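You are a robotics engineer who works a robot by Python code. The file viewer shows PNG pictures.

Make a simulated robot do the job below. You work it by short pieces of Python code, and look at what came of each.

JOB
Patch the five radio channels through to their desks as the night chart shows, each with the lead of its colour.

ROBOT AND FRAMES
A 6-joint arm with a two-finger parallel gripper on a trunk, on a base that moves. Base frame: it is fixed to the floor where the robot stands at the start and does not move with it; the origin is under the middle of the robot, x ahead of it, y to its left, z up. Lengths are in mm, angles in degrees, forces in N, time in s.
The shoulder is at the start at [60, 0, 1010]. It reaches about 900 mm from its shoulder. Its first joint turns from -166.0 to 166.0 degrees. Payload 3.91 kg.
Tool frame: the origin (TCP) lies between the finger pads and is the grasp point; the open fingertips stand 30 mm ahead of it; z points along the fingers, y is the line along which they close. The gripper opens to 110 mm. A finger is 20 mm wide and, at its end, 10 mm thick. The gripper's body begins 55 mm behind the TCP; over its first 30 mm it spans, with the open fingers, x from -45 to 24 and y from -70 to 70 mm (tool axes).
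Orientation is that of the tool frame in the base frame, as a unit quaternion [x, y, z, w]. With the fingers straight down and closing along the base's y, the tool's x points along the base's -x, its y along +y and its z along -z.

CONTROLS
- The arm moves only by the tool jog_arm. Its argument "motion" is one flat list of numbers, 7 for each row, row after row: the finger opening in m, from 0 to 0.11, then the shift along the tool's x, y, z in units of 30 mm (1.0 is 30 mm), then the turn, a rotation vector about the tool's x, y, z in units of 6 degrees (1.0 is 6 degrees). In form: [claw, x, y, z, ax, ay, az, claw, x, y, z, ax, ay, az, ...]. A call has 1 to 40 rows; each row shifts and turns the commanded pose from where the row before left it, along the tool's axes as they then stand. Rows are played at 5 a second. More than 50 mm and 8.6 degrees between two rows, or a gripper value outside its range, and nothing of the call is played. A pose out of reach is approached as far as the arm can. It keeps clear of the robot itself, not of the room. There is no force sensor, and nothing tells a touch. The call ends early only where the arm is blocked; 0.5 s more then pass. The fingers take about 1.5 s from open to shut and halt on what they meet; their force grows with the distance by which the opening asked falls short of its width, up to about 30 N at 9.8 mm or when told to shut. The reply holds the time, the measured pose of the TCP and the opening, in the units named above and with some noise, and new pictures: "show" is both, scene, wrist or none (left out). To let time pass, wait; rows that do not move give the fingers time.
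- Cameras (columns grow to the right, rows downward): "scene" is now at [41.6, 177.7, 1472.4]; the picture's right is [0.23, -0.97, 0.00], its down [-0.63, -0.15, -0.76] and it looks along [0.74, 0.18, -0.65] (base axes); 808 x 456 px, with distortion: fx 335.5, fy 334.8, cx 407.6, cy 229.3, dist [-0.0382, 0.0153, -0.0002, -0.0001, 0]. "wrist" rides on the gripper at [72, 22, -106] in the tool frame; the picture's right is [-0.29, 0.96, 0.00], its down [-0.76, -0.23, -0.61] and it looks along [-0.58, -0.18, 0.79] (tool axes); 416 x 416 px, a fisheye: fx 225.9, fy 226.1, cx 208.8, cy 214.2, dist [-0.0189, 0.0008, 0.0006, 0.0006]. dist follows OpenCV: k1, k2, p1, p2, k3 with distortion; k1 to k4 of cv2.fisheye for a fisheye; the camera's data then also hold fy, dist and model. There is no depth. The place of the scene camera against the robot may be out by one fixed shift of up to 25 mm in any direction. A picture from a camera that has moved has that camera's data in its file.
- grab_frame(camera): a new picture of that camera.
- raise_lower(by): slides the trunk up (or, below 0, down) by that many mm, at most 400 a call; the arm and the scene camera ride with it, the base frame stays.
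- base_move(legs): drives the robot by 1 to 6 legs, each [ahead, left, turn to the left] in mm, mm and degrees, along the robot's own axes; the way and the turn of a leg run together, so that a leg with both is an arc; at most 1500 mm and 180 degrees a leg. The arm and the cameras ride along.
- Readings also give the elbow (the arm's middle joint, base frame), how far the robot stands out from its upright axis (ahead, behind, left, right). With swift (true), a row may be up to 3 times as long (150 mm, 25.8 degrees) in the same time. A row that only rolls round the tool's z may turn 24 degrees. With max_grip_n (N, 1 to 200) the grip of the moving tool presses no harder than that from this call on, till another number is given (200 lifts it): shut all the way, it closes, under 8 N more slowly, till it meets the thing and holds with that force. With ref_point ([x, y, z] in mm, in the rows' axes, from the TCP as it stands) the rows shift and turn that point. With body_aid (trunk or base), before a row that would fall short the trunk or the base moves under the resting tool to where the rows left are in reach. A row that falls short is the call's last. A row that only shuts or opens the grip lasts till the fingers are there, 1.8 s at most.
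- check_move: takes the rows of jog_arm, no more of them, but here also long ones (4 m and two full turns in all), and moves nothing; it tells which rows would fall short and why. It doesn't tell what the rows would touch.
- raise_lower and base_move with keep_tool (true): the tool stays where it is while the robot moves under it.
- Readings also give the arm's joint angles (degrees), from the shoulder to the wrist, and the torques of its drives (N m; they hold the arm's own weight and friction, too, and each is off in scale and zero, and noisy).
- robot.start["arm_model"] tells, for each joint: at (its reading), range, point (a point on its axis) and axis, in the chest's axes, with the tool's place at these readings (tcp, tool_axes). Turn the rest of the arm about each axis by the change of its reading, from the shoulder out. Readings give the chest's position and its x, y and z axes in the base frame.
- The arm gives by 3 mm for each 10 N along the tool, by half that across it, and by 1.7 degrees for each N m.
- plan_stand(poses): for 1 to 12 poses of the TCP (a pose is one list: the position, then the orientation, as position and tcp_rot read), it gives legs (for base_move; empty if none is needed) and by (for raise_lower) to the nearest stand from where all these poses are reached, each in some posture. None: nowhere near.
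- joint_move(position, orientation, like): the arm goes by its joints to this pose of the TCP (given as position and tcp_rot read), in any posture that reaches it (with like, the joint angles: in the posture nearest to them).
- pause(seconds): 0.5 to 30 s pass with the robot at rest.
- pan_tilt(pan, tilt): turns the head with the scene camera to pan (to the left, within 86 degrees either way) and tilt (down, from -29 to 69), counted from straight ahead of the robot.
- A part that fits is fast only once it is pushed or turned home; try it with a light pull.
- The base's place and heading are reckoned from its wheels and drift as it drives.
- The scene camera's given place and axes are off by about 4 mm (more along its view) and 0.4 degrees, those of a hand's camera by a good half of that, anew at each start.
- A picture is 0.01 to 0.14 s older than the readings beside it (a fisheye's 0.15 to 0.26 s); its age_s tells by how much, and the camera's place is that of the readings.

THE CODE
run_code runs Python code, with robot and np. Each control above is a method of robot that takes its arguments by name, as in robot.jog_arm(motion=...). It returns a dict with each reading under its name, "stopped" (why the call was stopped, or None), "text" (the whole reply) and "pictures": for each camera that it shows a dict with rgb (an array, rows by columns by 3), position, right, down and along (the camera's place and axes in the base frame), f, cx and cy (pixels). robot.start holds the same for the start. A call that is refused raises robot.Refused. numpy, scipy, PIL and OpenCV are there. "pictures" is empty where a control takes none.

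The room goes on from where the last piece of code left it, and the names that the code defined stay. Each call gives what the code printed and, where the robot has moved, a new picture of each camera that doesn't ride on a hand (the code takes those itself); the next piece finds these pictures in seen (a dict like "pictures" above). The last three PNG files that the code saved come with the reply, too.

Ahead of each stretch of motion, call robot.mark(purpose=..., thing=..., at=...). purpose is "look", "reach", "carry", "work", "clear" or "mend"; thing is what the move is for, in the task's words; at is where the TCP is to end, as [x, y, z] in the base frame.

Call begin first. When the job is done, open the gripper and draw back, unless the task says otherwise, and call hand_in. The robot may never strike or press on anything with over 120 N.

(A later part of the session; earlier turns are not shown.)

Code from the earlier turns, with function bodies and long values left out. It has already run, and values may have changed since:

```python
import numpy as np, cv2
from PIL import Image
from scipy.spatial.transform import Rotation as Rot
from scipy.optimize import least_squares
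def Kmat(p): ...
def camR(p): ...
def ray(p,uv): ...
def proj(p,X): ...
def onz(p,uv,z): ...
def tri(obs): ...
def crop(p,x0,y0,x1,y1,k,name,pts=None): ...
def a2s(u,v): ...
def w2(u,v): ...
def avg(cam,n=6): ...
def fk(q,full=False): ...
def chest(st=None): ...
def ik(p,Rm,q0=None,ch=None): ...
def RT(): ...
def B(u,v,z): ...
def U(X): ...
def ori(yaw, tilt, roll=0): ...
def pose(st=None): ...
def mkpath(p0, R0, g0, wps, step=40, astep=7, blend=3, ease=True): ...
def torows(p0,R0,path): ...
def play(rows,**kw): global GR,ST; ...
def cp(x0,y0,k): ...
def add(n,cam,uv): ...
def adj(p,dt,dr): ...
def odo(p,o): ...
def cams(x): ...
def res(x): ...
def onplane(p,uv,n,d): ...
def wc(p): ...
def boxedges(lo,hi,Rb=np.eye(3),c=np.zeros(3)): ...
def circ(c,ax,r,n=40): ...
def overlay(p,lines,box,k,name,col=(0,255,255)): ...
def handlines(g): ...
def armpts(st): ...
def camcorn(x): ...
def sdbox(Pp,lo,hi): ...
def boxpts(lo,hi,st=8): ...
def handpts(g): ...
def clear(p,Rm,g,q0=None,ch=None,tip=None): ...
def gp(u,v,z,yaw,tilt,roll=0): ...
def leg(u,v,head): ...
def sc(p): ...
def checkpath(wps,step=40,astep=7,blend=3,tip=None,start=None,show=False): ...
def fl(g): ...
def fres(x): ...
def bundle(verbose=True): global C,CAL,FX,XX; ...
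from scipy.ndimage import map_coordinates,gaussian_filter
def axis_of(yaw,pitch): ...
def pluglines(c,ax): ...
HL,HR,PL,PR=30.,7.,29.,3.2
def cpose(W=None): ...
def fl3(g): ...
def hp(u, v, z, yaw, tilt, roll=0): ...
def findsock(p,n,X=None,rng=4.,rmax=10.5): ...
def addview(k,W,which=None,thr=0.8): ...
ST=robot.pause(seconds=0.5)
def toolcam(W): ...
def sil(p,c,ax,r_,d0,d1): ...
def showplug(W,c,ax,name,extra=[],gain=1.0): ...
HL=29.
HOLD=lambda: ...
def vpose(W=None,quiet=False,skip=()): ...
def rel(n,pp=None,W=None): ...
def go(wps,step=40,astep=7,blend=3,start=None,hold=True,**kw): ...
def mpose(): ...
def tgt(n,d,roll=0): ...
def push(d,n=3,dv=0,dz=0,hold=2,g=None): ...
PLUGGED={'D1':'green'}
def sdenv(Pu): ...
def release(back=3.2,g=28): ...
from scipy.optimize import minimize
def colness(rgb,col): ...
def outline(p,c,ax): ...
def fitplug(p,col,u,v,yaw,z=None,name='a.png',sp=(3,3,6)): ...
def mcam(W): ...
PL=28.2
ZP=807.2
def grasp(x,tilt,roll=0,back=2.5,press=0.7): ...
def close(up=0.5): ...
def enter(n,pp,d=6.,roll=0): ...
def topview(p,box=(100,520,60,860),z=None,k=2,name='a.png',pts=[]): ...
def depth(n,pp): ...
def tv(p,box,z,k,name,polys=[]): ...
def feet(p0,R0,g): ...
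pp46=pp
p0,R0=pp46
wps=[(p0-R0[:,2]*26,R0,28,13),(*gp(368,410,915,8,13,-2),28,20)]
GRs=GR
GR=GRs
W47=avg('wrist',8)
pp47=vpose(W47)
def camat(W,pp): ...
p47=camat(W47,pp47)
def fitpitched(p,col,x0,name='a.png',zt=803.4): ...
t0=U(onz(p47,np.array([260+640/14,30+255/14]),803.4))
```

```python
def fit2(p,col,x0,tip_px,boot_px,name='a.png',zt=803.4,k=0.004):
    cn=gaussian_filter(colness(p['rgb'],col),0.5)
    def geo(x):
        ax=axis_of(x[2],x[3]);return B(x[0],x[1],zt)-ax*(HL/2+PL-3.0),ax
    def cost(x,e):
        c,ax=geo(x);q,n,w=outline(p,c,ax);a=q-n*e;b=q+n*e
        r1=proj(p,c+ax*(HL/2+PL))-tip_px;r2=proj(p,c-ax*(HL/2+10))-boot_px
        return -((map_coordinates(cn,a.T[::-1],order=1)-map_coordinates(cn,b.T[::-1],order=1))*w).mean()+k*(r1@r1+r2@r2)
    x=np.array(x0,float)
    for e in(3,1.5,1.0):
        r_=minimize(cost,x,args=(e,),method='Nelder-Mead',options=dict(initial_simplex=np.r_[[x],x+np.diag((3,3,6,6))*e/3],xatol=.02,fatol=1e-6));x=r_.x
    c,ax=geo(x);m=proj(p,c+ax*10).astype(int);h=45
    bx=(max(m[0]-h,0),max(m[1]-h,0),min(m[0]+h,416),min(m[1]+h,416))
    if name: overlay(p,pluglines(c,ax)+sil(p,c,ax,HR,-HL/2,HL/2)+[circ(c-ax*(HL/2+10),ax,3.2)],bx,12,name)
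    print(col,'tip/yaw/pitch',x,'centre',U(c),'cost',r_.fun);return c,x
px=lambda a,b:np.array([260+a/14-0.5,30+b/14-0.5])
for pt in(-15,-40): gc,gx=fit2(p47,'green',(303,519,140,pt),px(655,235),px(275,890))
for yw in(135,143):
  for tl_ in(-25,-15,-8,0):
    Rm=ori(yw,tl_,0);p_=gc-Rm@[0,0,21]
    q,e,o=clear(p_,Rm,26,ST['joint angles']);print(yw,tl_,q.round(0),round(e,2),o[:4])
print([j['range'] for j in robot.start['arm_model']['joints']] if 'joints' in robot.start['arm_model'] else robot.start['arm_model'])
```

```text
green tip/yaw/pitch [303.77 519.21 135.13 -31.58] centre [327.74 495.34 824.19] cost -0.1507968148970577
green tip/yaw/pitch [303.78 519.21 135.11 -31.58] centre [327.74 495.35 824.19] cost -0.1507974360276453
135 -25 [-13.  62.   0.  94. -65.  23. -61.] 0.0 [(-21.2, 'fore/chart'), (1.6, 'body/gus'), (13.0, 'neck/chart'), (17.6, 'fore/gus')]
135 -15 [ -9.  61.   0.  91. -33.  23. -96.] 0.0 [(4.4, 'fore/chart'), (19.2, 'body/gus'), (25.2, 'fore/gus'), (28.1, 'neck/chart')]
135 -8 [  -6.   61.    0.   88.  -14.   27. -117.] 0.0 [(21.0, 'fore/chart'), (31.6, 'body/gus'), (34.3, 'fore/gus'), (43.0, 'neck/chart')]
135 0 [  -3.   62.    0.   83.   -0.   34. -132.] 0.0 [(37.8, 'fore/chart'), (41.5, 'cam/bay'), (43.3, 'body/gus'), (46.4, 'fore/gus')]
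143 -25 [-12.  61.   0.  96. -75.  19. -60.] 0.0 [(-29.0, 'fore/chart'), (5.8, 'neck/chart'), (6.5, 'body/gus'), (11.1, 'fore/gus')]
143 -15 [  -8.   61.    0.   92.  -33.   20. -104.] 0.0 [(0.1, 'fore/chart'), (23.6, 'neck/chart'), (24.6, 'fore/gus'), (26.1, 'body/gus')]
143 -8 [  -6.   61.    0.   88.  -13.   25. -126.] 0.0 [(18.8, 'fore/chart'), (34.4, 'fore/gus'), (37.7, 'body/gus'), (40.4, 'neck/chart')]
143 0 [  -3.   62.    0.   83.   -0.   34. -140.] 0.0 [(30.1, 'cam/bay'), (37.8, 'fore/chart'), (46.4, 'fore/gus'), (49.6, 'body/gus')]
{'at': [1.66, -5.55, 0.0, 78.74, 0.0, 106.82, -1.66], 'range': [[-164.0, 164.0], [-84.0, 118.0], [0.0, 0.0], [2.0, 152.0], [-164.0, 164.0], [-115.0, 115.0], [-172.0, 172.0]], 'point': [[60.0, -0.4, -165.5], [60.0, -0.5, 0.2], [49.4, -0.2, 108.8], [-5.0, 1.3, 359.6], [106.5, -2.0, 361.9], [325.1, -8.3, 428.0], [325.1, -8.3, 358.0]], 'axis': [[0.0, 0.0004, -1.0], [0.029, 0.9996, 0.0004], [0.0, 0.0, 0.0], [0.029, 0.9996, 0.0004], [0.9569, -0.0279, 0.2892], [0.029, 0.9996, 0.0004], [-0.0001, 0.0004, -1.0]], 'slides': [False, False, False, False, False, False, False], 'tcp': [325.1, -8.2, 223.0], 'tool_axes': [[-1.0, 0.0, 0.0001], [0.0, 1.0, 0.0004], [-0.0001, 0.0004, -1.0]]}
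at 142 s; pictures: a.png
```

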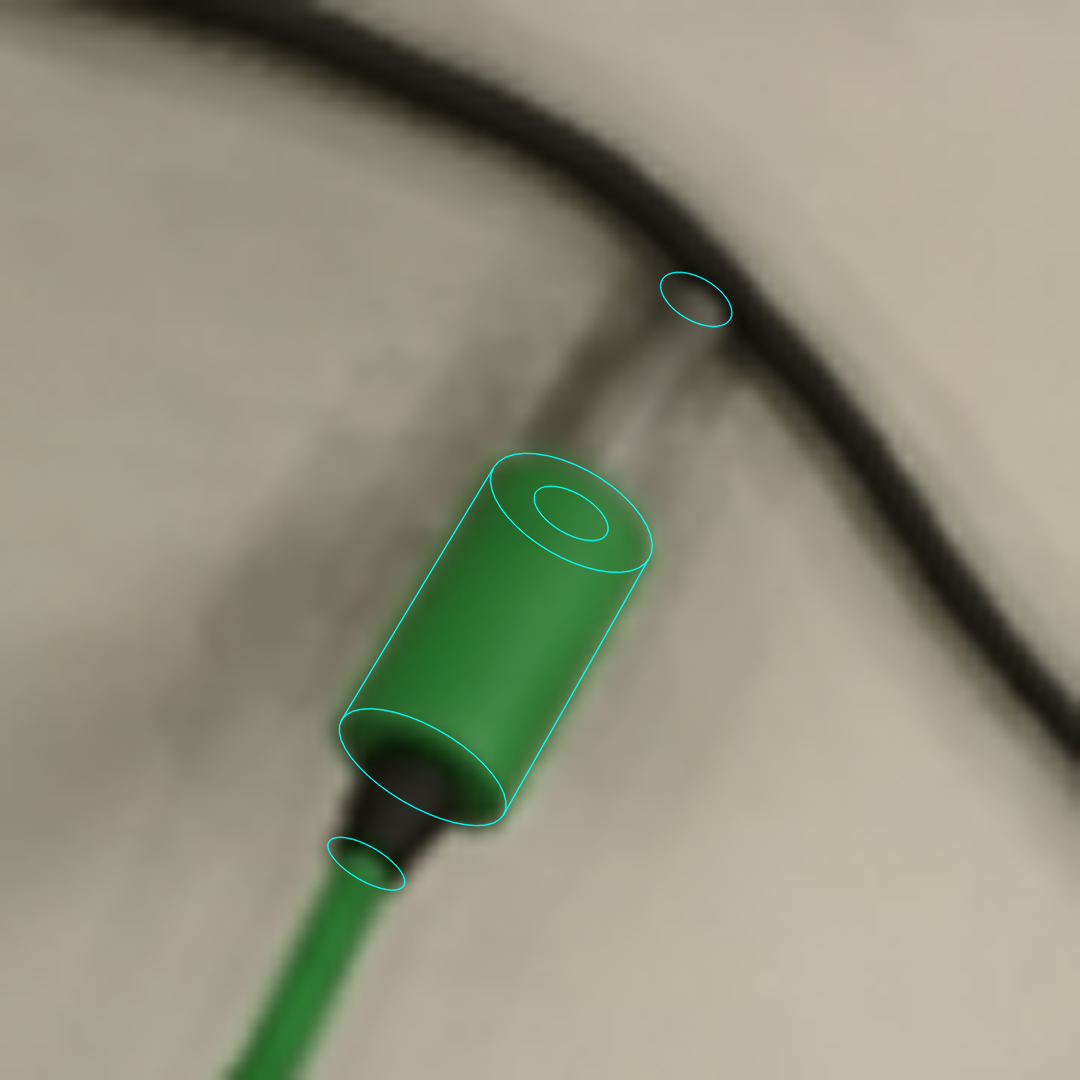

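```python
def ori2(yaw,pitch,rel_,roll=0):
    E=lambda a,x:Rot.from_euler(a,x,degrees=True).as_matrix()
    return RT()@E('z',yaw)@E('y',-pitch)@E('x',roll)@E('y',-rel_)@np.diag([-1.,1,-1])
for rel_ in(9,13):
  for rl in(0,10,15,20,25):
    Rm=ori2(135,-31,rel_,rl);p_=gc-Rm@[0,0,22]
    q,e,o=clear(p_,Rm,26,[-3,62,0,83,0,34,-132]);low=min((f[:,2].min() for f in feet(p_,Rm,26)))
    print(rel_,rl,q.round(0),round(e,2),round(low,1),o[:4])
for tl_ in(9,13,16,20):
    tl=np.radians(tl_);HA=np.array([-np.cos(tl),0,np.sin(tl)]);HC=np.array([-1,-0.2,22]);TIP=HC+HA*(HL/2+PL)
    for d in(-7,28):
        q,e,o=clear(*tgt('AMB',d,0),14,ST['joint angles']);print(tl_,d,q.round(0),o[:3])
```

```text
9 0 [-12.  61.   0.  93. -56.  22. -71.] 0.0 813.0 [(-13.8, 'fore/chart'), (5.5, 'body/gus'), (16.3, 'neck/chart'), (19.6, 'fore/gus')]
9 10 [-14.  64.   0.  86. -44.  36. -80.] 0.0 809.7 [(6.6, 'fore/chart'), (13.0, 'body/gus'), (35.5, 'fore/gus'), (41.3, 'neck/chart')]
9 15 [-15.  65.   0.  82. -40.  43. -82.] 0.0 808.1 [(15.3, 'fore/chart'), (18.3, 'body/gus'), (39.8, 'fore/gus'), (55.5, 'neck/chart')]
9 20 [-16.  67.   0.  78. -38.  50. -83.] 0.0 806.6 [(22.7, 'fore/chart'), (25.0, 'body/gus'), (46.2, 'fore/gus'), (53.1, 'cam/bay')]
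9 25 [-17.  70.   0.  73. -36.  56. -84.] 0.0 805.2 [(28.6, 'fore/chart'), (32.9, 'body/gus'), (45.0, 'cam/bay'), (46.1, 'fore2/gus')]
13 0 [-10.  61.   0.  92. -43.  22. -86.] 0.0 813.5 [(-3.2, 'fore/chart'), (13.1, 'body/gus'), (22.3, 'neck/chart'), (22.6, 'fore/gus')]
13 10 [-13.  63.   0.  85. -36.  36. -88.] 0.0 810.1 [(16.3, 'fore/chart'), (17.8, 'body/gus'), (34.1, 'fore/gus'), (47.6, 'neck/chart')]
13 15 [-14.  65.   0.  81. -34.  43. -89.] 0.0 808.6 [(22.8, 'body/gus'), (24.6, 'fore/chart'), (40.7, 'fore/gus'), (54.7, 'cam/bay')]
13 20 [-14.  67.   0.  77. -32.  50. -89.] 0.0 807.0 [(28.9, 'body/gus'), (31.6, 'fore/chart'), (42.0, 'fore/gus'), (47.2, 'cam/bay')]
13 25 [-15.  69.   0.  72. -31.  57. -89.] 0.0 805.6 [(36.4, 'body/gus'), (36.7, 'fore/chart'), (39.3, 'cam/bay'), (39.5, 'fore2/gus')]
9 -7 [ 12.  49.   0.  82.   3.  40. -14.] [(21.9, 'cam/chart'), (23.0, 'body/bay'), (37.5, 'fing/ROADS')]
9 28 [ 11.  53.   0.  74.   2.  45. -13.] [(5.3, 'fing/bay'), (10.2, 'body/bay'), (31.0, 'neck/bay')]
13 -7 [ 12.  48.   0.  85.   5.  34. -16.] [(13.4, 'cam/chart'), (29.2, 'body/bay'), (37.8, 'fing/ROADS')]
13 28 [ 11.  52.   0.  77.   4.  38. -14.] [(4.9, 'fing/bay'), (12.3, 'body/bay'), (35.0, 'neck/bay')]
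16 -7 [ 12.  47.   0.  88.   7.  30. -18.] [(11.1, 'cam/chart'), (33.8, 'body/bay'), (38.1, 'fing/ROADS')]
16 28 [ 11.  51.   0.  80.   6.  34. -16.] [(4.6, 'fing/bay'), (13.8, 'body/bay'), (35.7, 'fing/ROADS')]
20 -7 [ 13.  46.   0.  91.  11.  24. -22.] [(9.5, 'cam/chart'), (38.4, 'fing/ROADS'), (39.3, 'fing/bay')]
20 28 [ 12.  50.   0.  83.   9.  28. -19.] [(4.3, 'fing/bay'), (16.6, 'body/bay'), (35.4, 'fing/ROADS')]
at 142 s; pictures: none, as the robot has not moved
```

```python
Rg=ori2(135,-31,11,15);pg=gc-Rg@[0,0,22];GZ=24
wps=[(*gp(345,445,903,45,3,2),28,14),(*gp(333,485,890,92,-8,7),28,14),(pg-Rg[:,2]*36,Rg,28,12)]
checkpath(wps,astep=8,show=True)
```

```text
0 [361.39 411.37 939.29] [  7.  50.   0.  88.   3.  30. -19.] [(19.8, 'cam/chart'), (21.5, 'body/bay')]
1 [359.59 414.84 937.96] [  7.  50.   0.  87.   4.  31. -24.] [(18.9, 'body/bay'), (19.2, 'cam/chart')]
2 [356.67 420.47 935.8 ] [  7.  51.   0.  86.   5.  34. -30.] [(15.0, 'body/bay'), (19.1, 'cam/chart')]
3 [353.06 427.43 933.13] [  6.  51.   0.  85.   6.  37. -38.] [(11.2, 'body/bay'), (18.8, 'cam/chart')]
4 [349.47 434.41 930.46] [  6.  52.   0.  84.   6.  40. -45.] [(8.5, 'body/bay'), (20.3, 'cam/chart')]
5 [346.39 441.45 927.91] [  5.  53.   0.  83.   5.  43. -51.] [(6.7, 'body/bay'), (23.8, 'cam/chart')]
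6 [343.99 448.58 925.53] [  4.  54.   0.  82.   3.  46. -56.] [(5.7, 'body/bay'), (23.3, 'fing/D1')]
7 [342.26 455.8  923.3 ] [  2.  54.   0.  81.   1.  47. -61.] [(4.8, 'body/bay'), (25.8, 'fing/D1')]
8 [340.82 463.06 921.14] [  0.  55.   0.  80.  -1.  49. -65.] [(5.5, 'body/bay'), (28.6, 'fing/D1')]
9 [339.38 470.32 918.98] [ -1.  56.   0.  79.  -3.  50. -70.] [(12.6, 'body/bay'), (30.7, 'fing/D1')]
10 [337.93 477.58 916.81] [ -3.  56.   0.  78.  -6.  52. -74.] [(18.0, 'body/bay'), (34.1, 'fing/D1')]
11 [336.35 484.63 913.66] [ -5.  57.   0.  78.  -9.  52. -78.] [(19.6, 'body/bay'), (39.0, 'fing/D1')]
12 [334.53 491.32 908.91] [ -7.  57.   0.  78. -12.  52. -81.] [(20.2, 'body/bay'), (44.5, 'neck/bay')]
13 [332.48 497.67 902.58] [ -9.  58.   0.  79. -16.  51. -83.] [(29.6, 'body/bay'), (51.1, 'fing/D1')]
14 [330.3  503.8  895.27] [-11.  59.   0.  80. -21.  50. -85.] [(43.6, 'body/bay'), (47.1, 'fore/gus')]
15 [328.11 509.92 887.96] [-13.  60.   0.  81. -26.  48. -86.] [(41.4, 'body/gus'), (49.6, 'fore/gus')]
16 [326.34 514.87 882.06] [-15.  60.   0.  82. -31.  47. -87.] [(35.4, 'body/gus'), (43.5, 'fore/chart')]
17 [325.26 517.92 878.42] [-16.  61.   0.  83. -33.  46. -87.] [(32.0, 'body/gus'), (36.4, 'fore/chart')]
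18 [324.84 519.09 877.03] [-16.  61.   0.  83. -35.  46. -87.] [(30.7, 'body/gus'), (33.7, 'fore/chart')]
rows 19 clear [((4.8, 7), 'body/bay'), ((18.8, 3), 'cam/chart'), ((23.3, 6), 'fing/D1'), ((30.7, 18), 'body/gus'), ((33.7, 18), 'fore/chart')]
qmin [-16.  50.   0.  78. -35.  29. -87.] qmax [  7.  61.   0.  88.   6.  52. -18.] dq [2. 1. 0. 1. 5. 3. 7.]
at 142 s; pictures: none, as the robot has not moved
```

```python
wps=[(*gp(340,455,903,40,4,0),28,14),(*gp(328,495,888,88,-6,3),28,14),(pg-Rg[:,2]*36,Rg,28,12)]
checkpath(wps,astep=8)
```

```text
rows 19 clear [((14.8, 3), 'cam/chart'), ((14.8, 6), 'body/bay'), ((27.8, 4), 'fing/D1'), ((30.7, 18), 'body/gus'), ((33.7, 18), 'fore/chart')]
qmin [-16.  50.   0.  82. -35.  29. -87.] qmax [  7.  61.   0.  88.   5.  47. -18.] dq [2. 1. 0. 1. 5. 3. 7.]
at 142 s; pictures: none, as the robot has not moved
```

```python
robot.mark(purpose='reach',thing='free plug of the green lead',at=list(pg))
go(wps,astep=8)
W48=avg('wrist',8)
def mpose_n(n=4):
    L=[mpose() for i in range(n)];return np.mean([a for a,b in L],0),Rot.from_matrix([b for a,b in L]).mean().as_matrix()
pp48=mpose_n();p48=camat(W48,pp48)
Image.fromarray(W48['rgb']).resize((1040,1040),Image.LANCZOS).save('w.png')
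ax=axis_of(gx[2],gx[3]);m=proj(p48,gc).astype(int)
overlay(p48,pluglines(gc,ax)+sil(p48,gc,ax,HR,-HL/2,HL/2)+[circ(gc-ax*(HL/2+10),ax,3.2)],(m[0]-45,m[1]-40,m[0]+45,m[1]+50),12,'a.png');print(m)
```

```text
t 146.6 U [325.62 519.61 877.08] err [0.78 0.52 0.05] rot err [-0.04 -0.18  0.12] gap 28.4 
 q [-16.1, 60.9, 0.0, 82.8, -34.2, 46.0, -86.9] tau [-0.45, -19.41, -0.26, -3.61, -0.18, 0.42, -0.02] chest z 1149.0
[207 158]
at 147 s; pictures: scene, w.png, a.png
```

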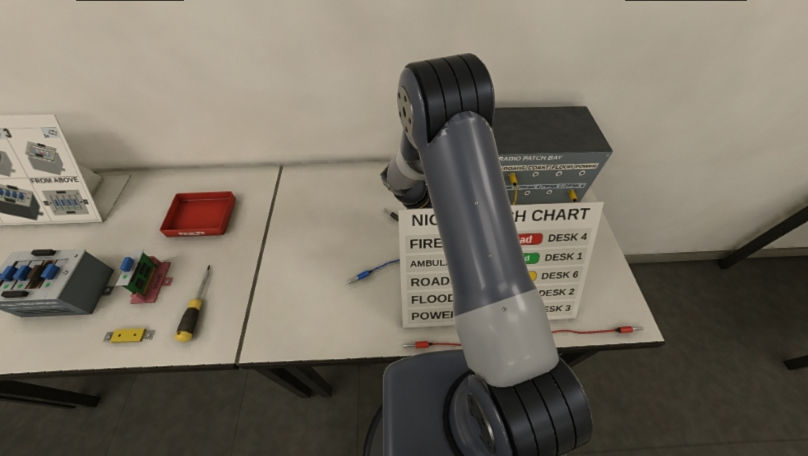

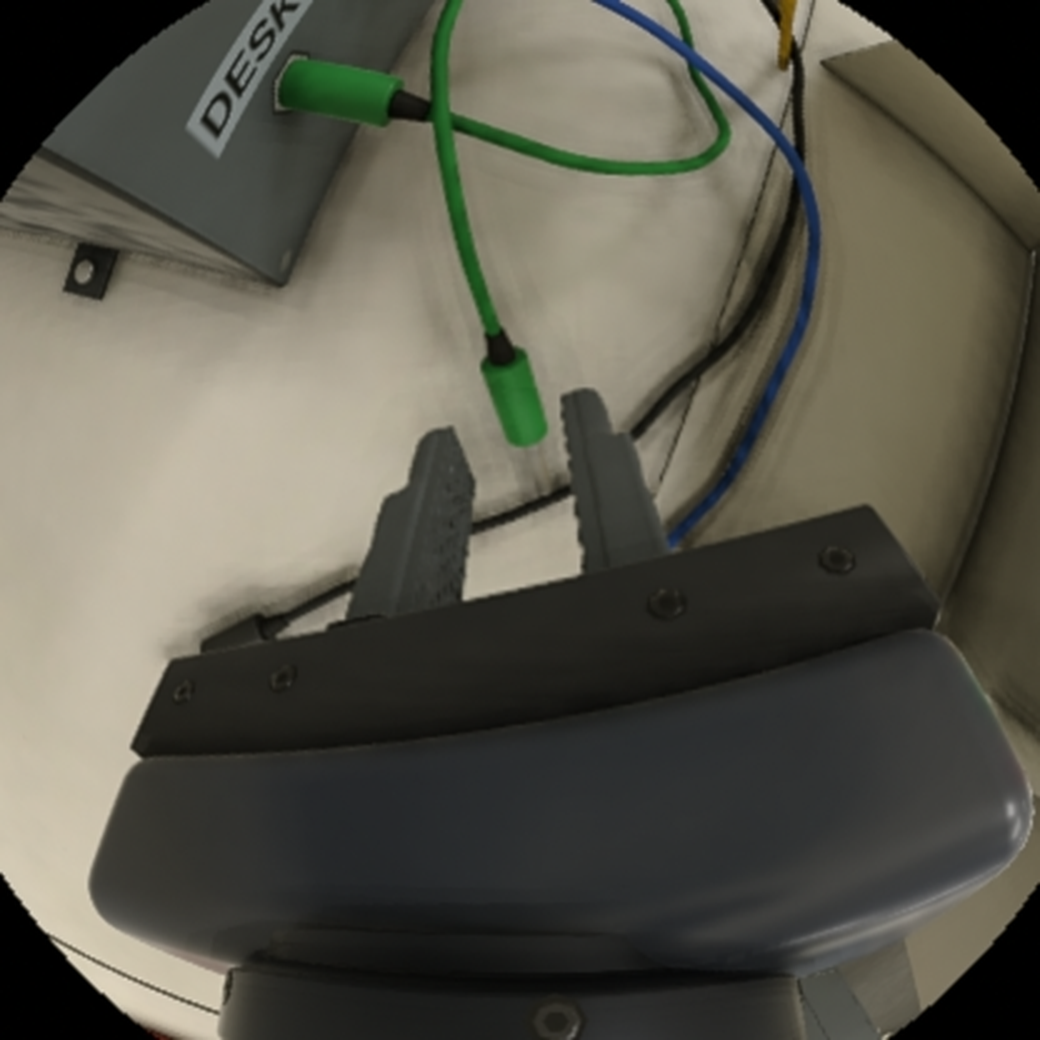

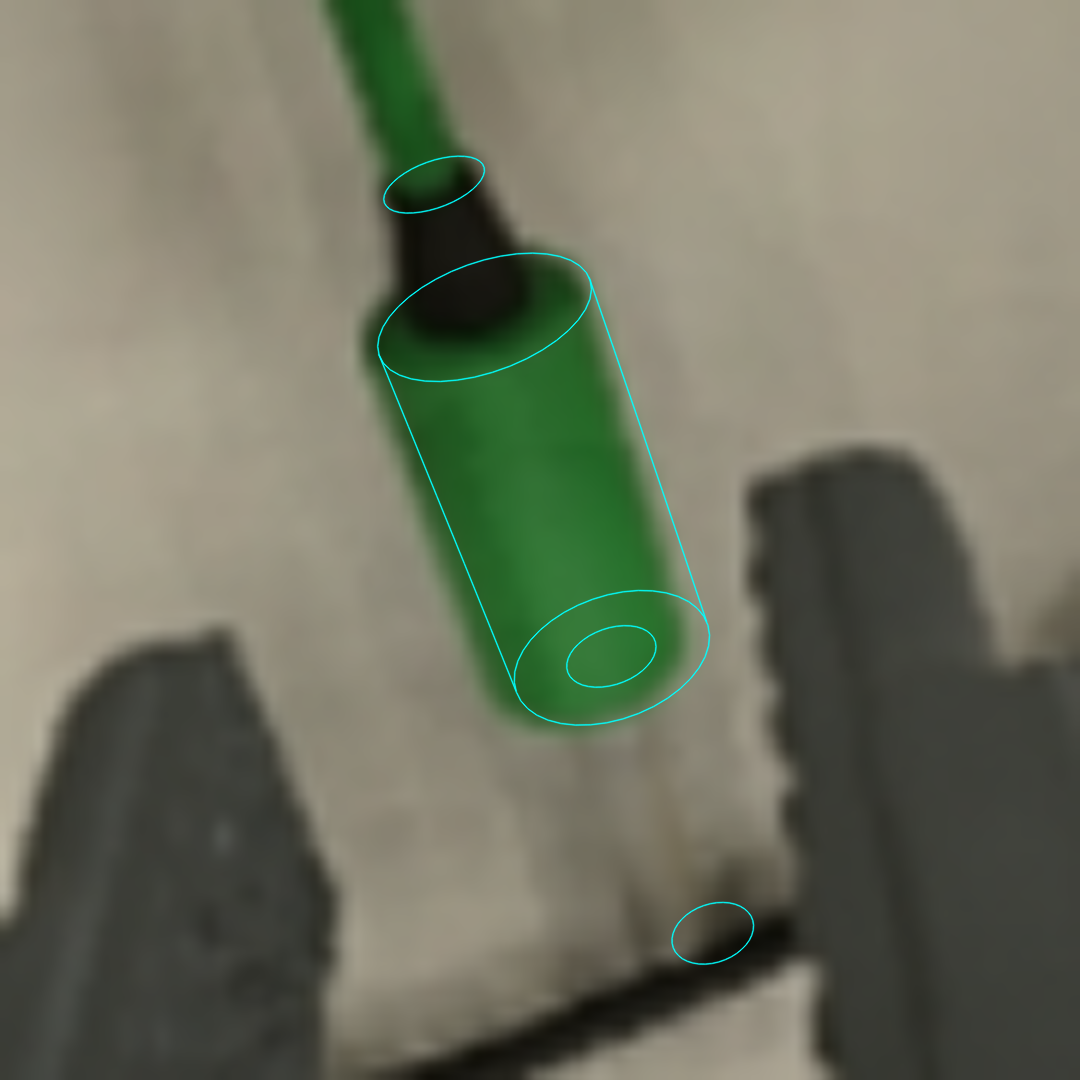

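```python
def fitviews(ps,col,x0,names=(),sp=(2,2,2,4,4),free=None):
    cns=[gaussian_filter(colness(p['rgb'],col),0.5) for p in ps]
    def cost(x,e):
        s_=0
        for p,cn in zip(ps,cns):
            q,n,w=outline(p,B(*x[:3]),axis_of(x[3],x[4]));a=q-n*e;b=q+n*e
            s_-=((map_coordinates(cn,a.T[::-1],order=1)-map_coordinates(cn,b.T[::-1],order=1))*w).sum()/w.sum()
        return s_
    x=np.array(x0,float)
    for e in(2.5,1.5,1.0,1.0):
        r_=minimize(cost,x,args=(e,),method='Nelder-Mead',options=dict(initial_simplex=np.r_[[x],x+np.diag(sp)*e/2],xatol=.01,fatol=1e-6,maxiter=3000));x=r_.x
    c=B(*x[:3]);ax=axis_of(x[3],x[4])
    for p,nm in zip(ps,names):
        m=proj(p,c+ax*10).astype(int);h=45
        overlay(p,pluglines(c,ax)+sil(p,c,ax,HR,-HL/2,HL/2)+[circ(c-ax*(HL/2+10),ax,3.2)],(max(m[0]-h,0),max(m[1]-h,0),min(m[0]+h,p['rgb'].shape[1]),min(m[1]+h,p['rgb'].shape[0])),12,nm)
    print(x,'tip',U(c+ax*(HL/2+PL)),r_.fun);return x
gy=fitviews([p47,p48],'green',[*U(gc),135,-31],('a.png','b.png'))
gy_=fitviews([mcam(W47) if False else camat(W47,cpose(W47)),p48],'green',[*U(gc),138,-25])
```

```text
[328.47 496.   822.04 132.63 -35.52] tip [304.93 521.57 797.23] -0.374421910891271
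[329.1  495.71 824.66 132.44 -36.1 ] tip [305.81 521.18 799.51] -0.3602978334461062
at 147 s; pictures: a.png, b.png
```

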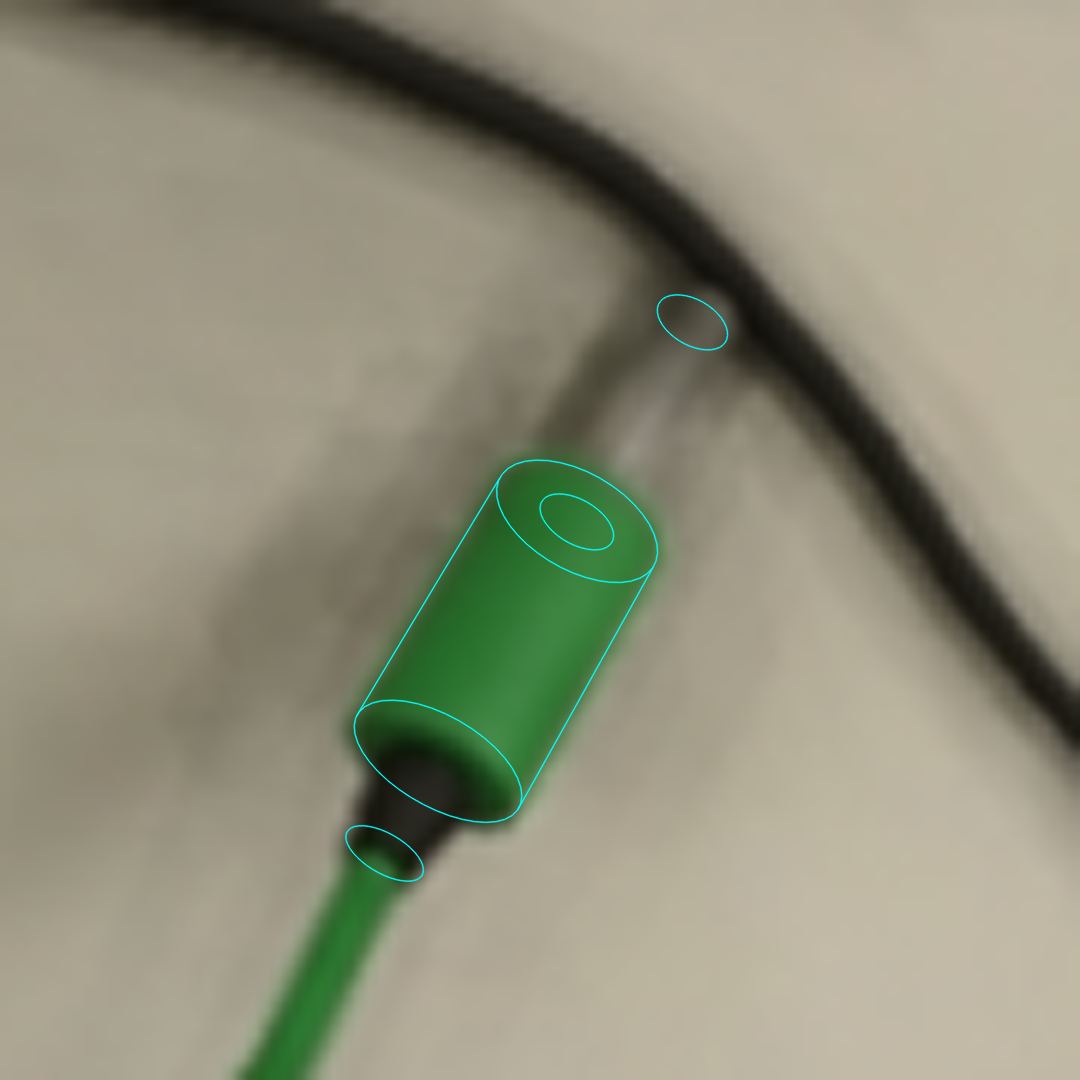

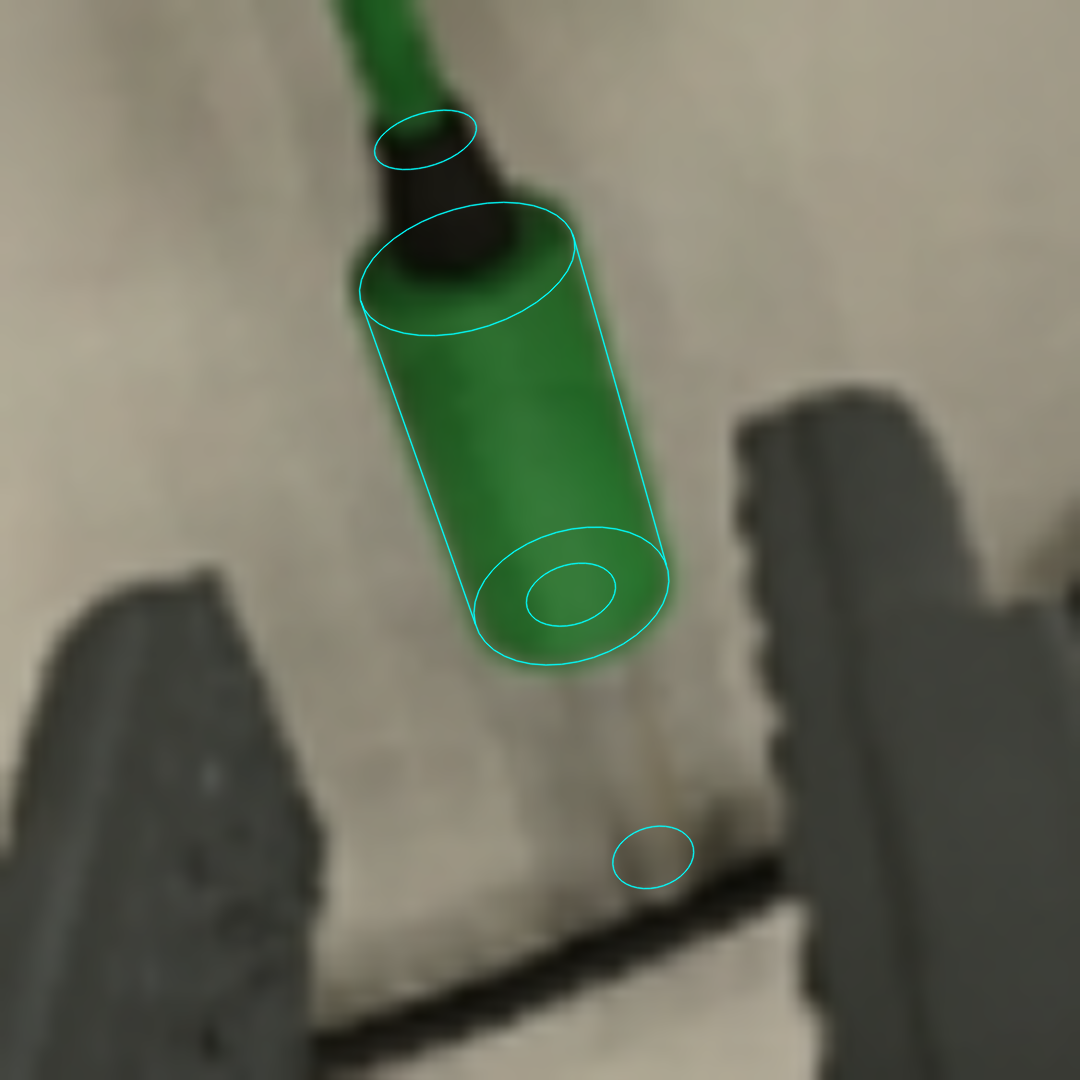

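```python
gc2,gx2=fitpitched(p48,'green',(305,521,133,-33),name='a.png')
c=gc2;Rg=ori2(gx2[2],gx2[3],12,15);ax=axis_of(gx2[2],gx2[3]);pg=c-ax*1.0-Rg@[0,0,22.5]
print(U(pg),clear(pg,Rg,24,ST['joint angles'])[2][:3],min(f[:,2].min() for f in feet(pg,Rg,24)))
print('plug in hover tool frame',pp48[1].T@(c-pp48[0]),pp48[1].T@ax)
```

```text
green tip/yaw/pitch [303.16 524.23 130.68 -16.15] centre [327.89 495.45 814.39] cost -0.16574494478744325
[331.91 499.51 836.39] [(29.7, 'cam/bay'), (30.5, 'fore2/gus'), (40.5, 'body/gus')] 801.1663588639847
plug in hover tool frame [-3.33 -1.48 67.13] [-1.   -0.   -0.07]
at 147 s; pictures: a.png
```

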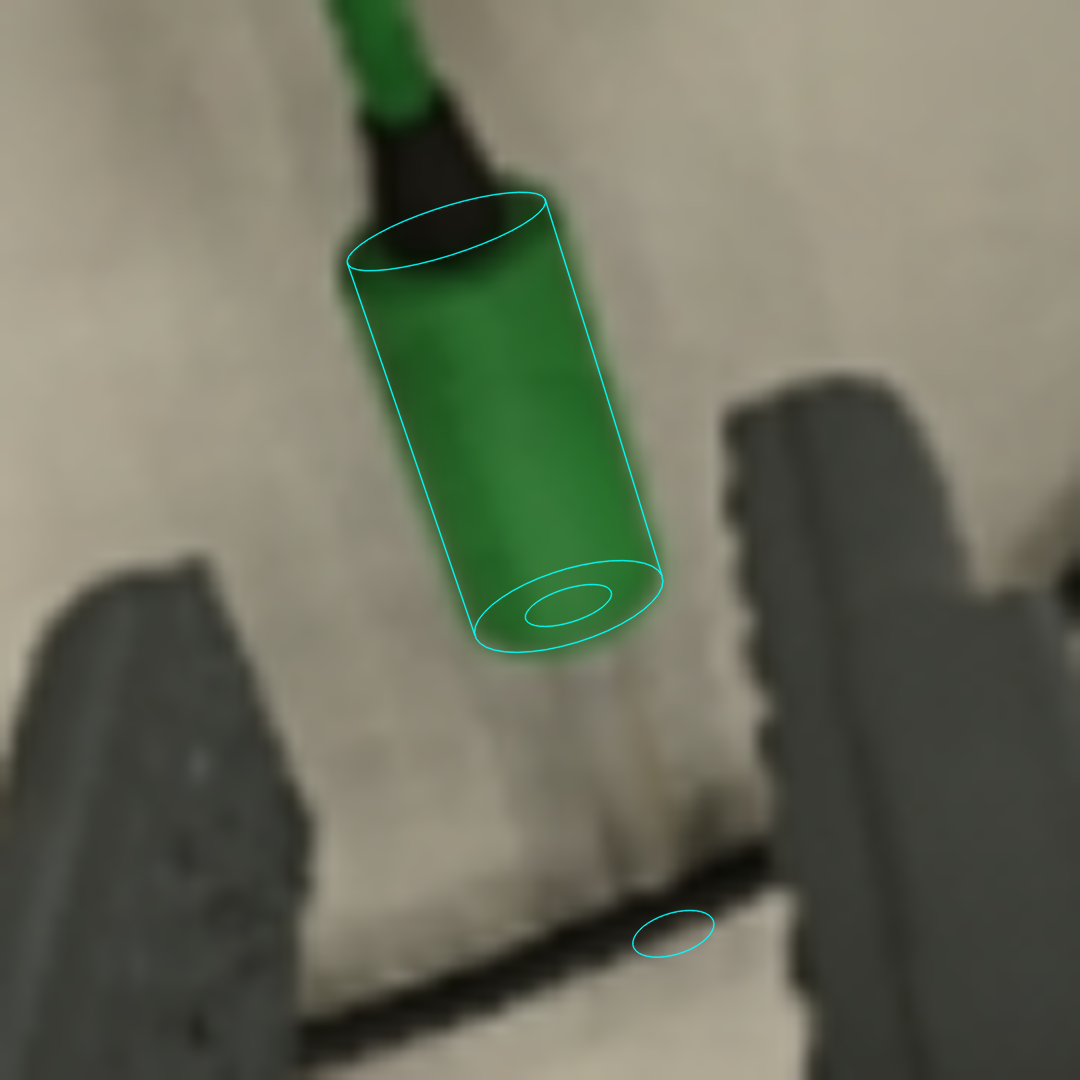

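```python
c=B(328.9,495.6,825.0);Rg=ori2(133,-33,12,15);ax=axis_of(133,-33);pg=c-ax*1.0-Rg@[0,0,22.5]
print(U(pg),clear(pg,Rg,24,ST['joint angles'])[2][:3],min(f[:,2].min() for f in feet(pg,Rg,24)))
print('plug in hover tool frame',pp48[1].T@(c-pp48[0]),pp48[1].T@ax)
go([(pg-Rg[:,2]*10,Rg,27,13),(pg,Rg,26,5)],blend=2,start=pp48)
W49=avg('wrist',10);pp49=mpose_n();p49=camat(W49,pp49)
gy=fitviews([p47,p48,p49],'green',[328.9,495.6,825,133,-33],('b.png','b.png','a.png'))
print('in tool',pp49[1].T@(B(*gy[:3])-pp49[0]),pp49[1].T@axis_of(*gy[3:]))
Image.fromarray(W49['rgb'][140:250,170:260]).resize((1080,1320),Image.BICUBIC).save('c.png')
```

```text
[328.42 504.47 845.92] [(21.9, 'fore/chart'), (22.7, 'body/gus'), (42.0, 'fore/gus')] 810.3339292395102
plug in hover tool frame [ 0.86 -0.   57.44] [-0.97 -0.04  0.22]
t 148.3 U [327.83 504.   846.12] err [-0.59 -0.47  0.2 ] rot err [ 0.14 -0.02 -0.15] gap 26.9 
 q [-14.6, 65.2, 0.0, 81.6, -37.6, 43.4, -82.6] tau [-0.09, -20.55, -0.35, -3.22, -0.25, 0.32, -0.07] chest z 1149.0
[328.45 496.   822.07 132.6  -34.96] tip [304.77 521.76 797.6 ] -0.5601607600034437
in tool [-2.65 -1.23 25.18] [-0.97 -0.02  0.24]
at 148 s; pictures: scene, b.png, a.png, c.png
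```

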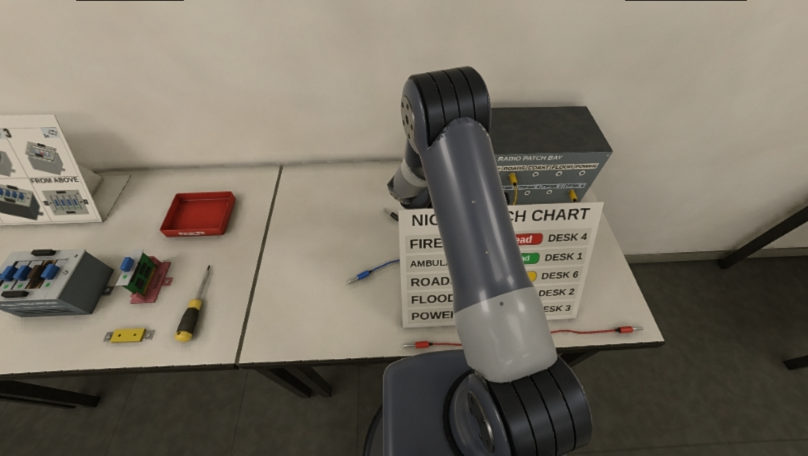

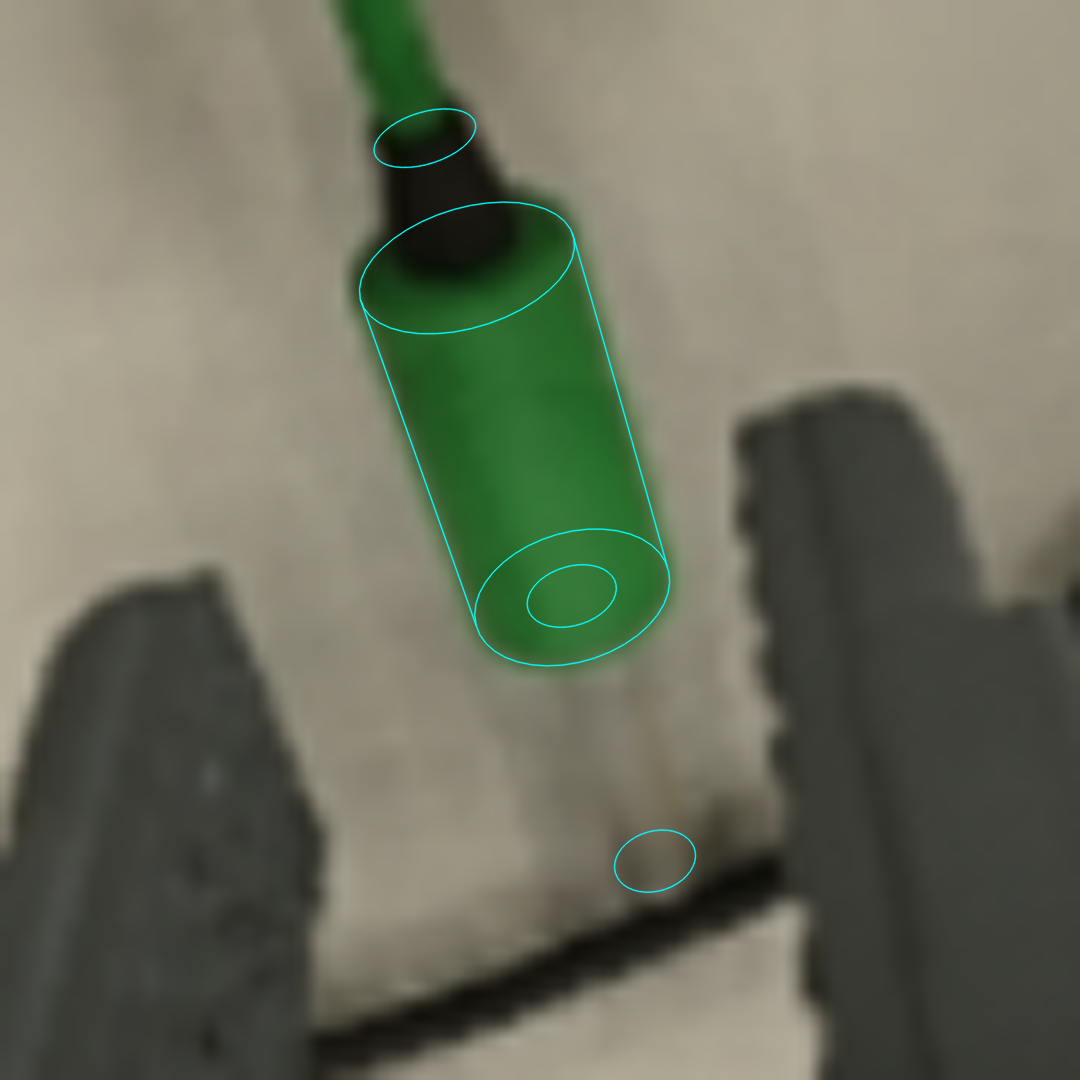

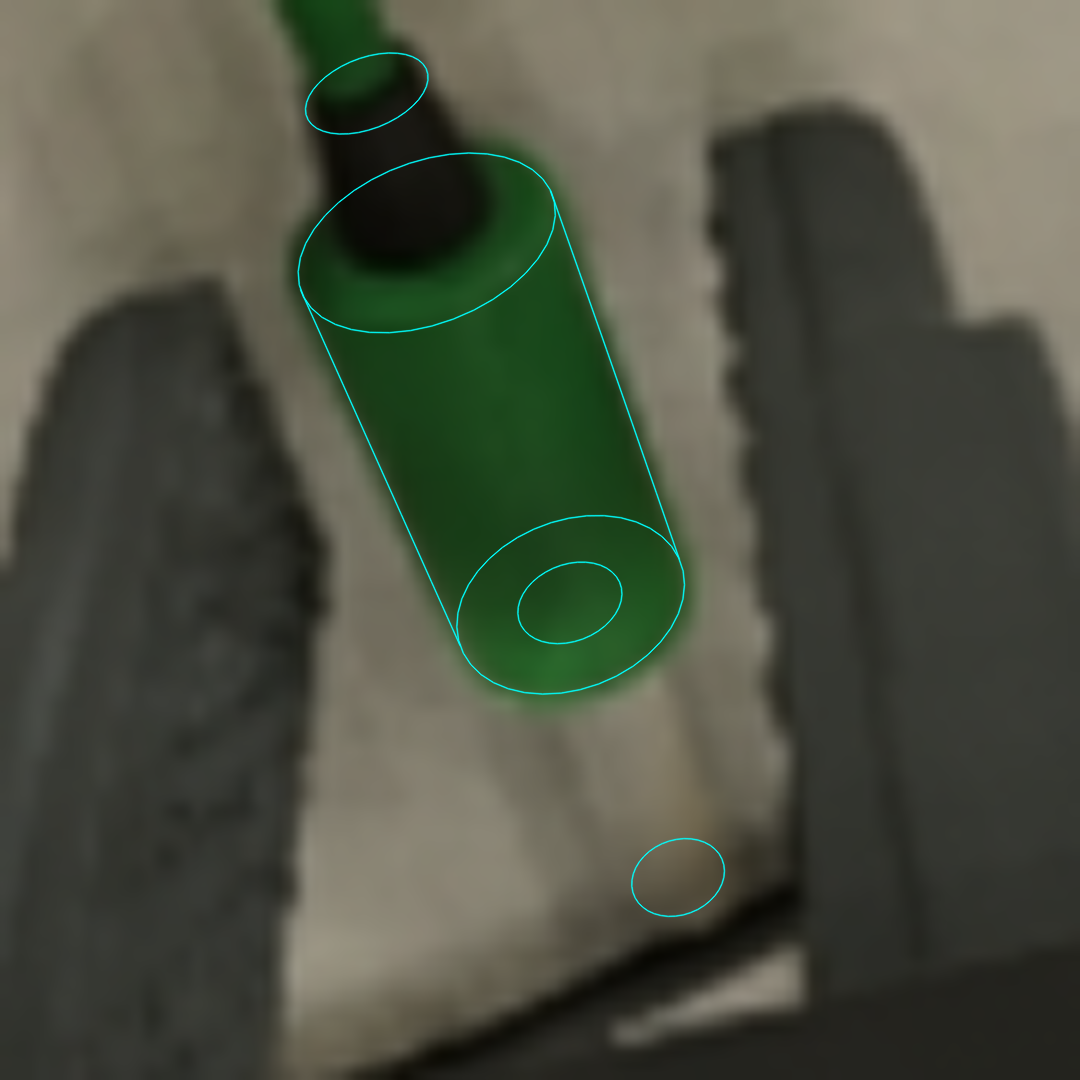

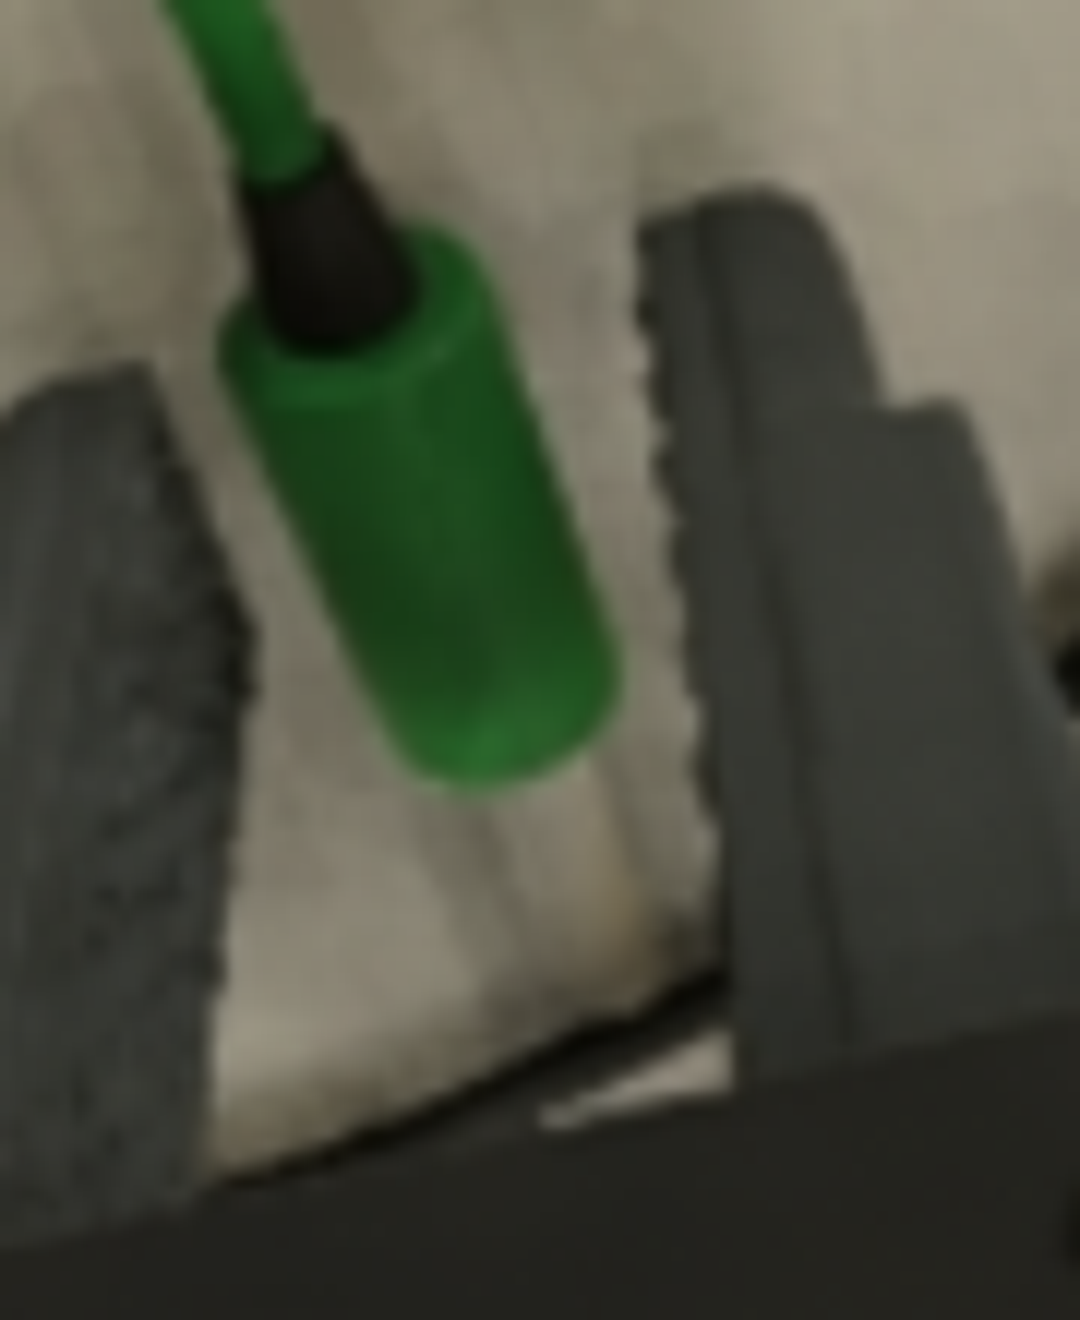

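```python
t=np.array([-1.0,-1.0,1.8])/30
play([[0.019,*t,0,0,0],[0.016,0,0,0,0,0,0],[0,0,0,0,0,0,0],[0,0,0,0,0,0,0]])
W50=avg('wrist',10);pp50=mpose_n(6);print('gap',ST['finger_gap'],U(pp50[0]),ST['joint torques'])
ct=pp50[1].T@(B(*gy[:3])-pp50[0]);at=pp50[1].T@axis_of(gy[3],-28.2);print(ct,at,np.degrees(np.arctan2(at[2],-at[0])))
tl=np.arctan2(at[2],-at[0]);HA=np.array([-np.cos(tl),0,np.sin(tl)]);HC=np.array([ct[0],-0.2,ct[2]]);TIP=HC+HA*(HL/2+PL)
showplug(W50,HC,HA,'a.png')
print('tip z',(pp50[0]+pp50[1]@(HC+HA*39.5))[2])
```

```text
gap 13.8 [327.93 504.25 843.41] [0.31, -19.56, -0.12, -2.86, -0.11, 0.26, -0.01]
[-1.54 -0.5  22.83] [-0.99  0.01  0.13] 7.307968961028033
tip z 803.3583053125216
at 150 s; pictures: scene, a.png
```

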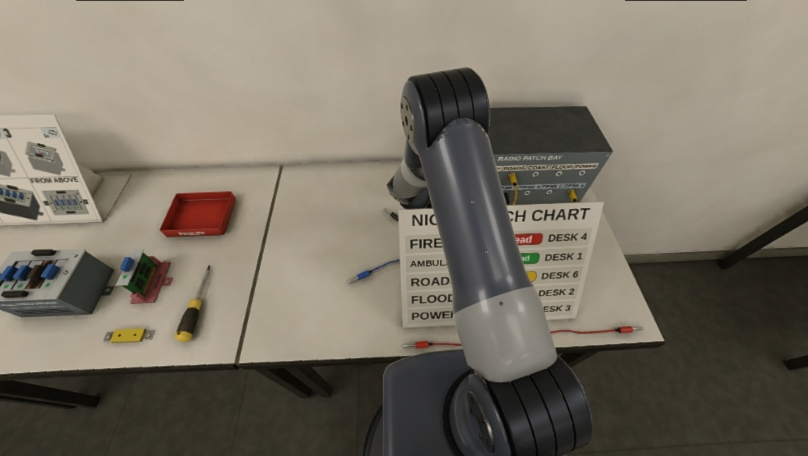

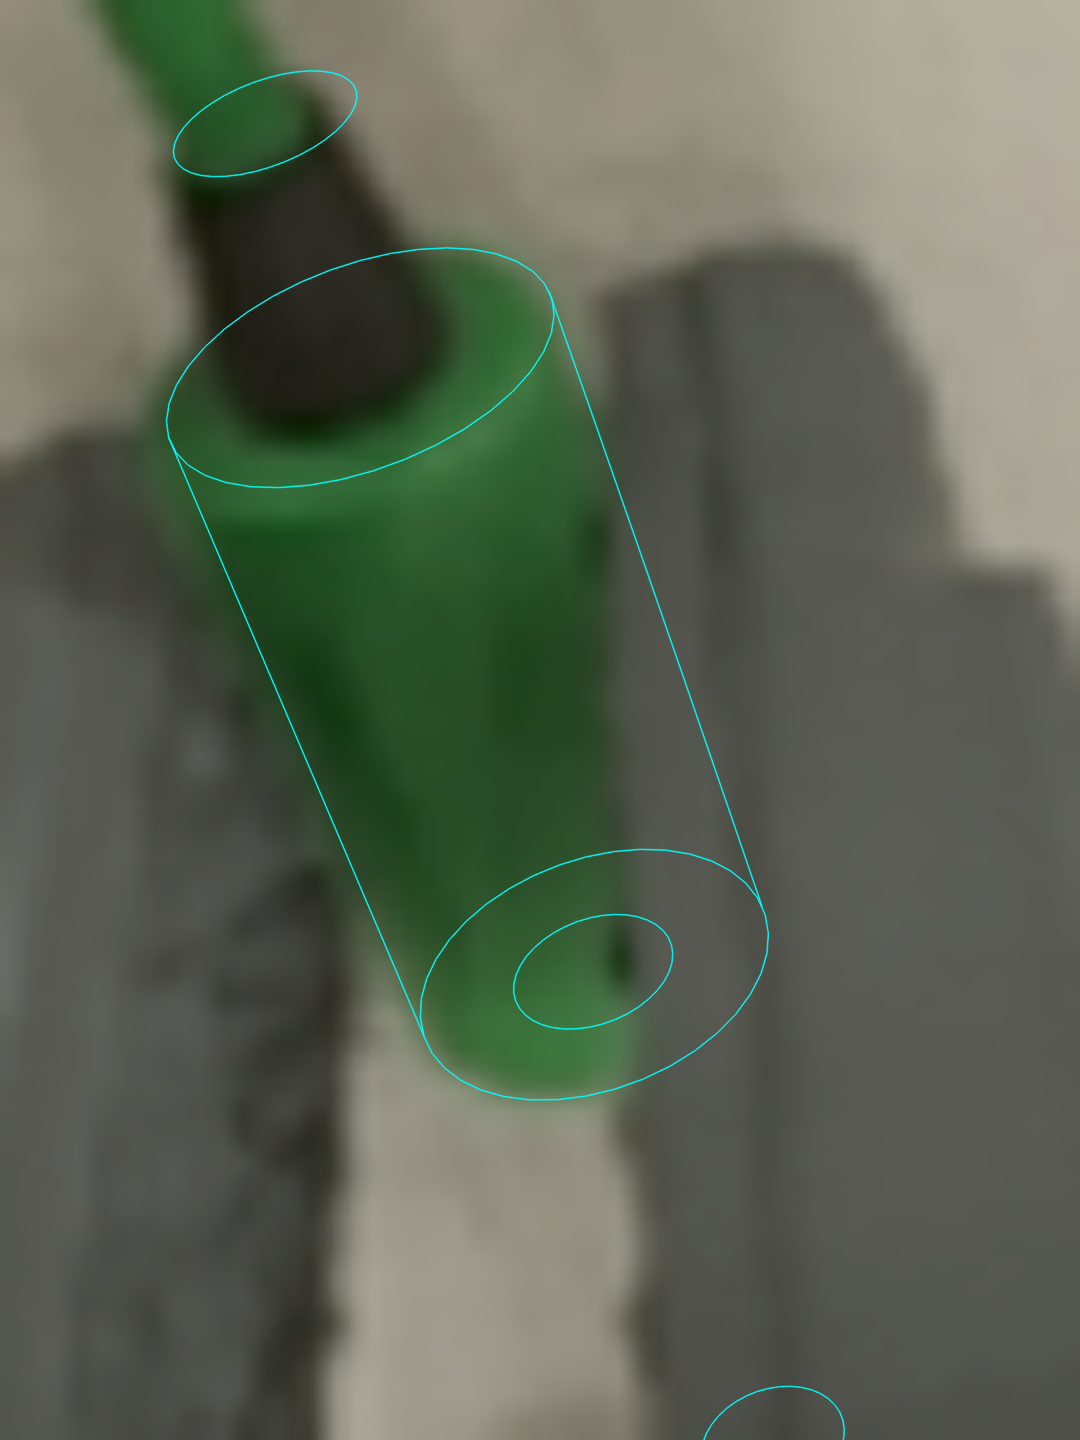

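```python
tcam=toolcam(W50)
def ftop(HC,HA):
    up=np.cross(HA,[0,1,0]);up*=-np.sign(up[2]);return proj(tcam,HC+HA*HL/2+up*HR)
f0=ftop(HC,HA);TIPa=TIP.copy();HAa=HA.copy()
for th in(7.3,9,10.3,12):
    tl=np.radians(th);ha=np.array([-np.cos(tl),0,np.sin(tl)])
    s_=least_squares(lambda x:[(ftop(np.array([x[0],-0.2,x[1]]),ha)-f0)@[0.3,0.95],(pp50[0]+pp50[1]@(np.array([x[0],-0.2,x[1]])+ha*39.5))[2]-803.4],[HC[0],HC[2]])
    hc=np.array([s_.x[0],-0.2,s_.x[1]]);tp=hc+ha*(HL/2+PL);print(th,hc,tp,'perp shift',(tp-TIPa)@np.array([HAa[2],0,-HAa[0]]))
    if th==10.3: best=(hc,ha)
HC,HA=best;TIP=HC+HA*(HL/2+PL);GZ=HC[2]
showplug(W50,HC,HA,'a.png')
```

```text
7.3 [-1.52 -0.2  22.79] [-43.87  -0.2   28.22] perp shift -0.03488851689449579
9 [-1.07 -0.2  21.88] [-43.24  -0.2   28.56] perp shift 0.38357343042358816
10.3 [-0.74 -0.2  21.19] [-42.75  -0.2   28.82] perp shift 0.7075651427586177
12 [-0.33 -0.2  20.3 ] [-42.09  -0.2   29.17] perp shift 1.1361628290649615
at 150 s; pictures: a.png
```

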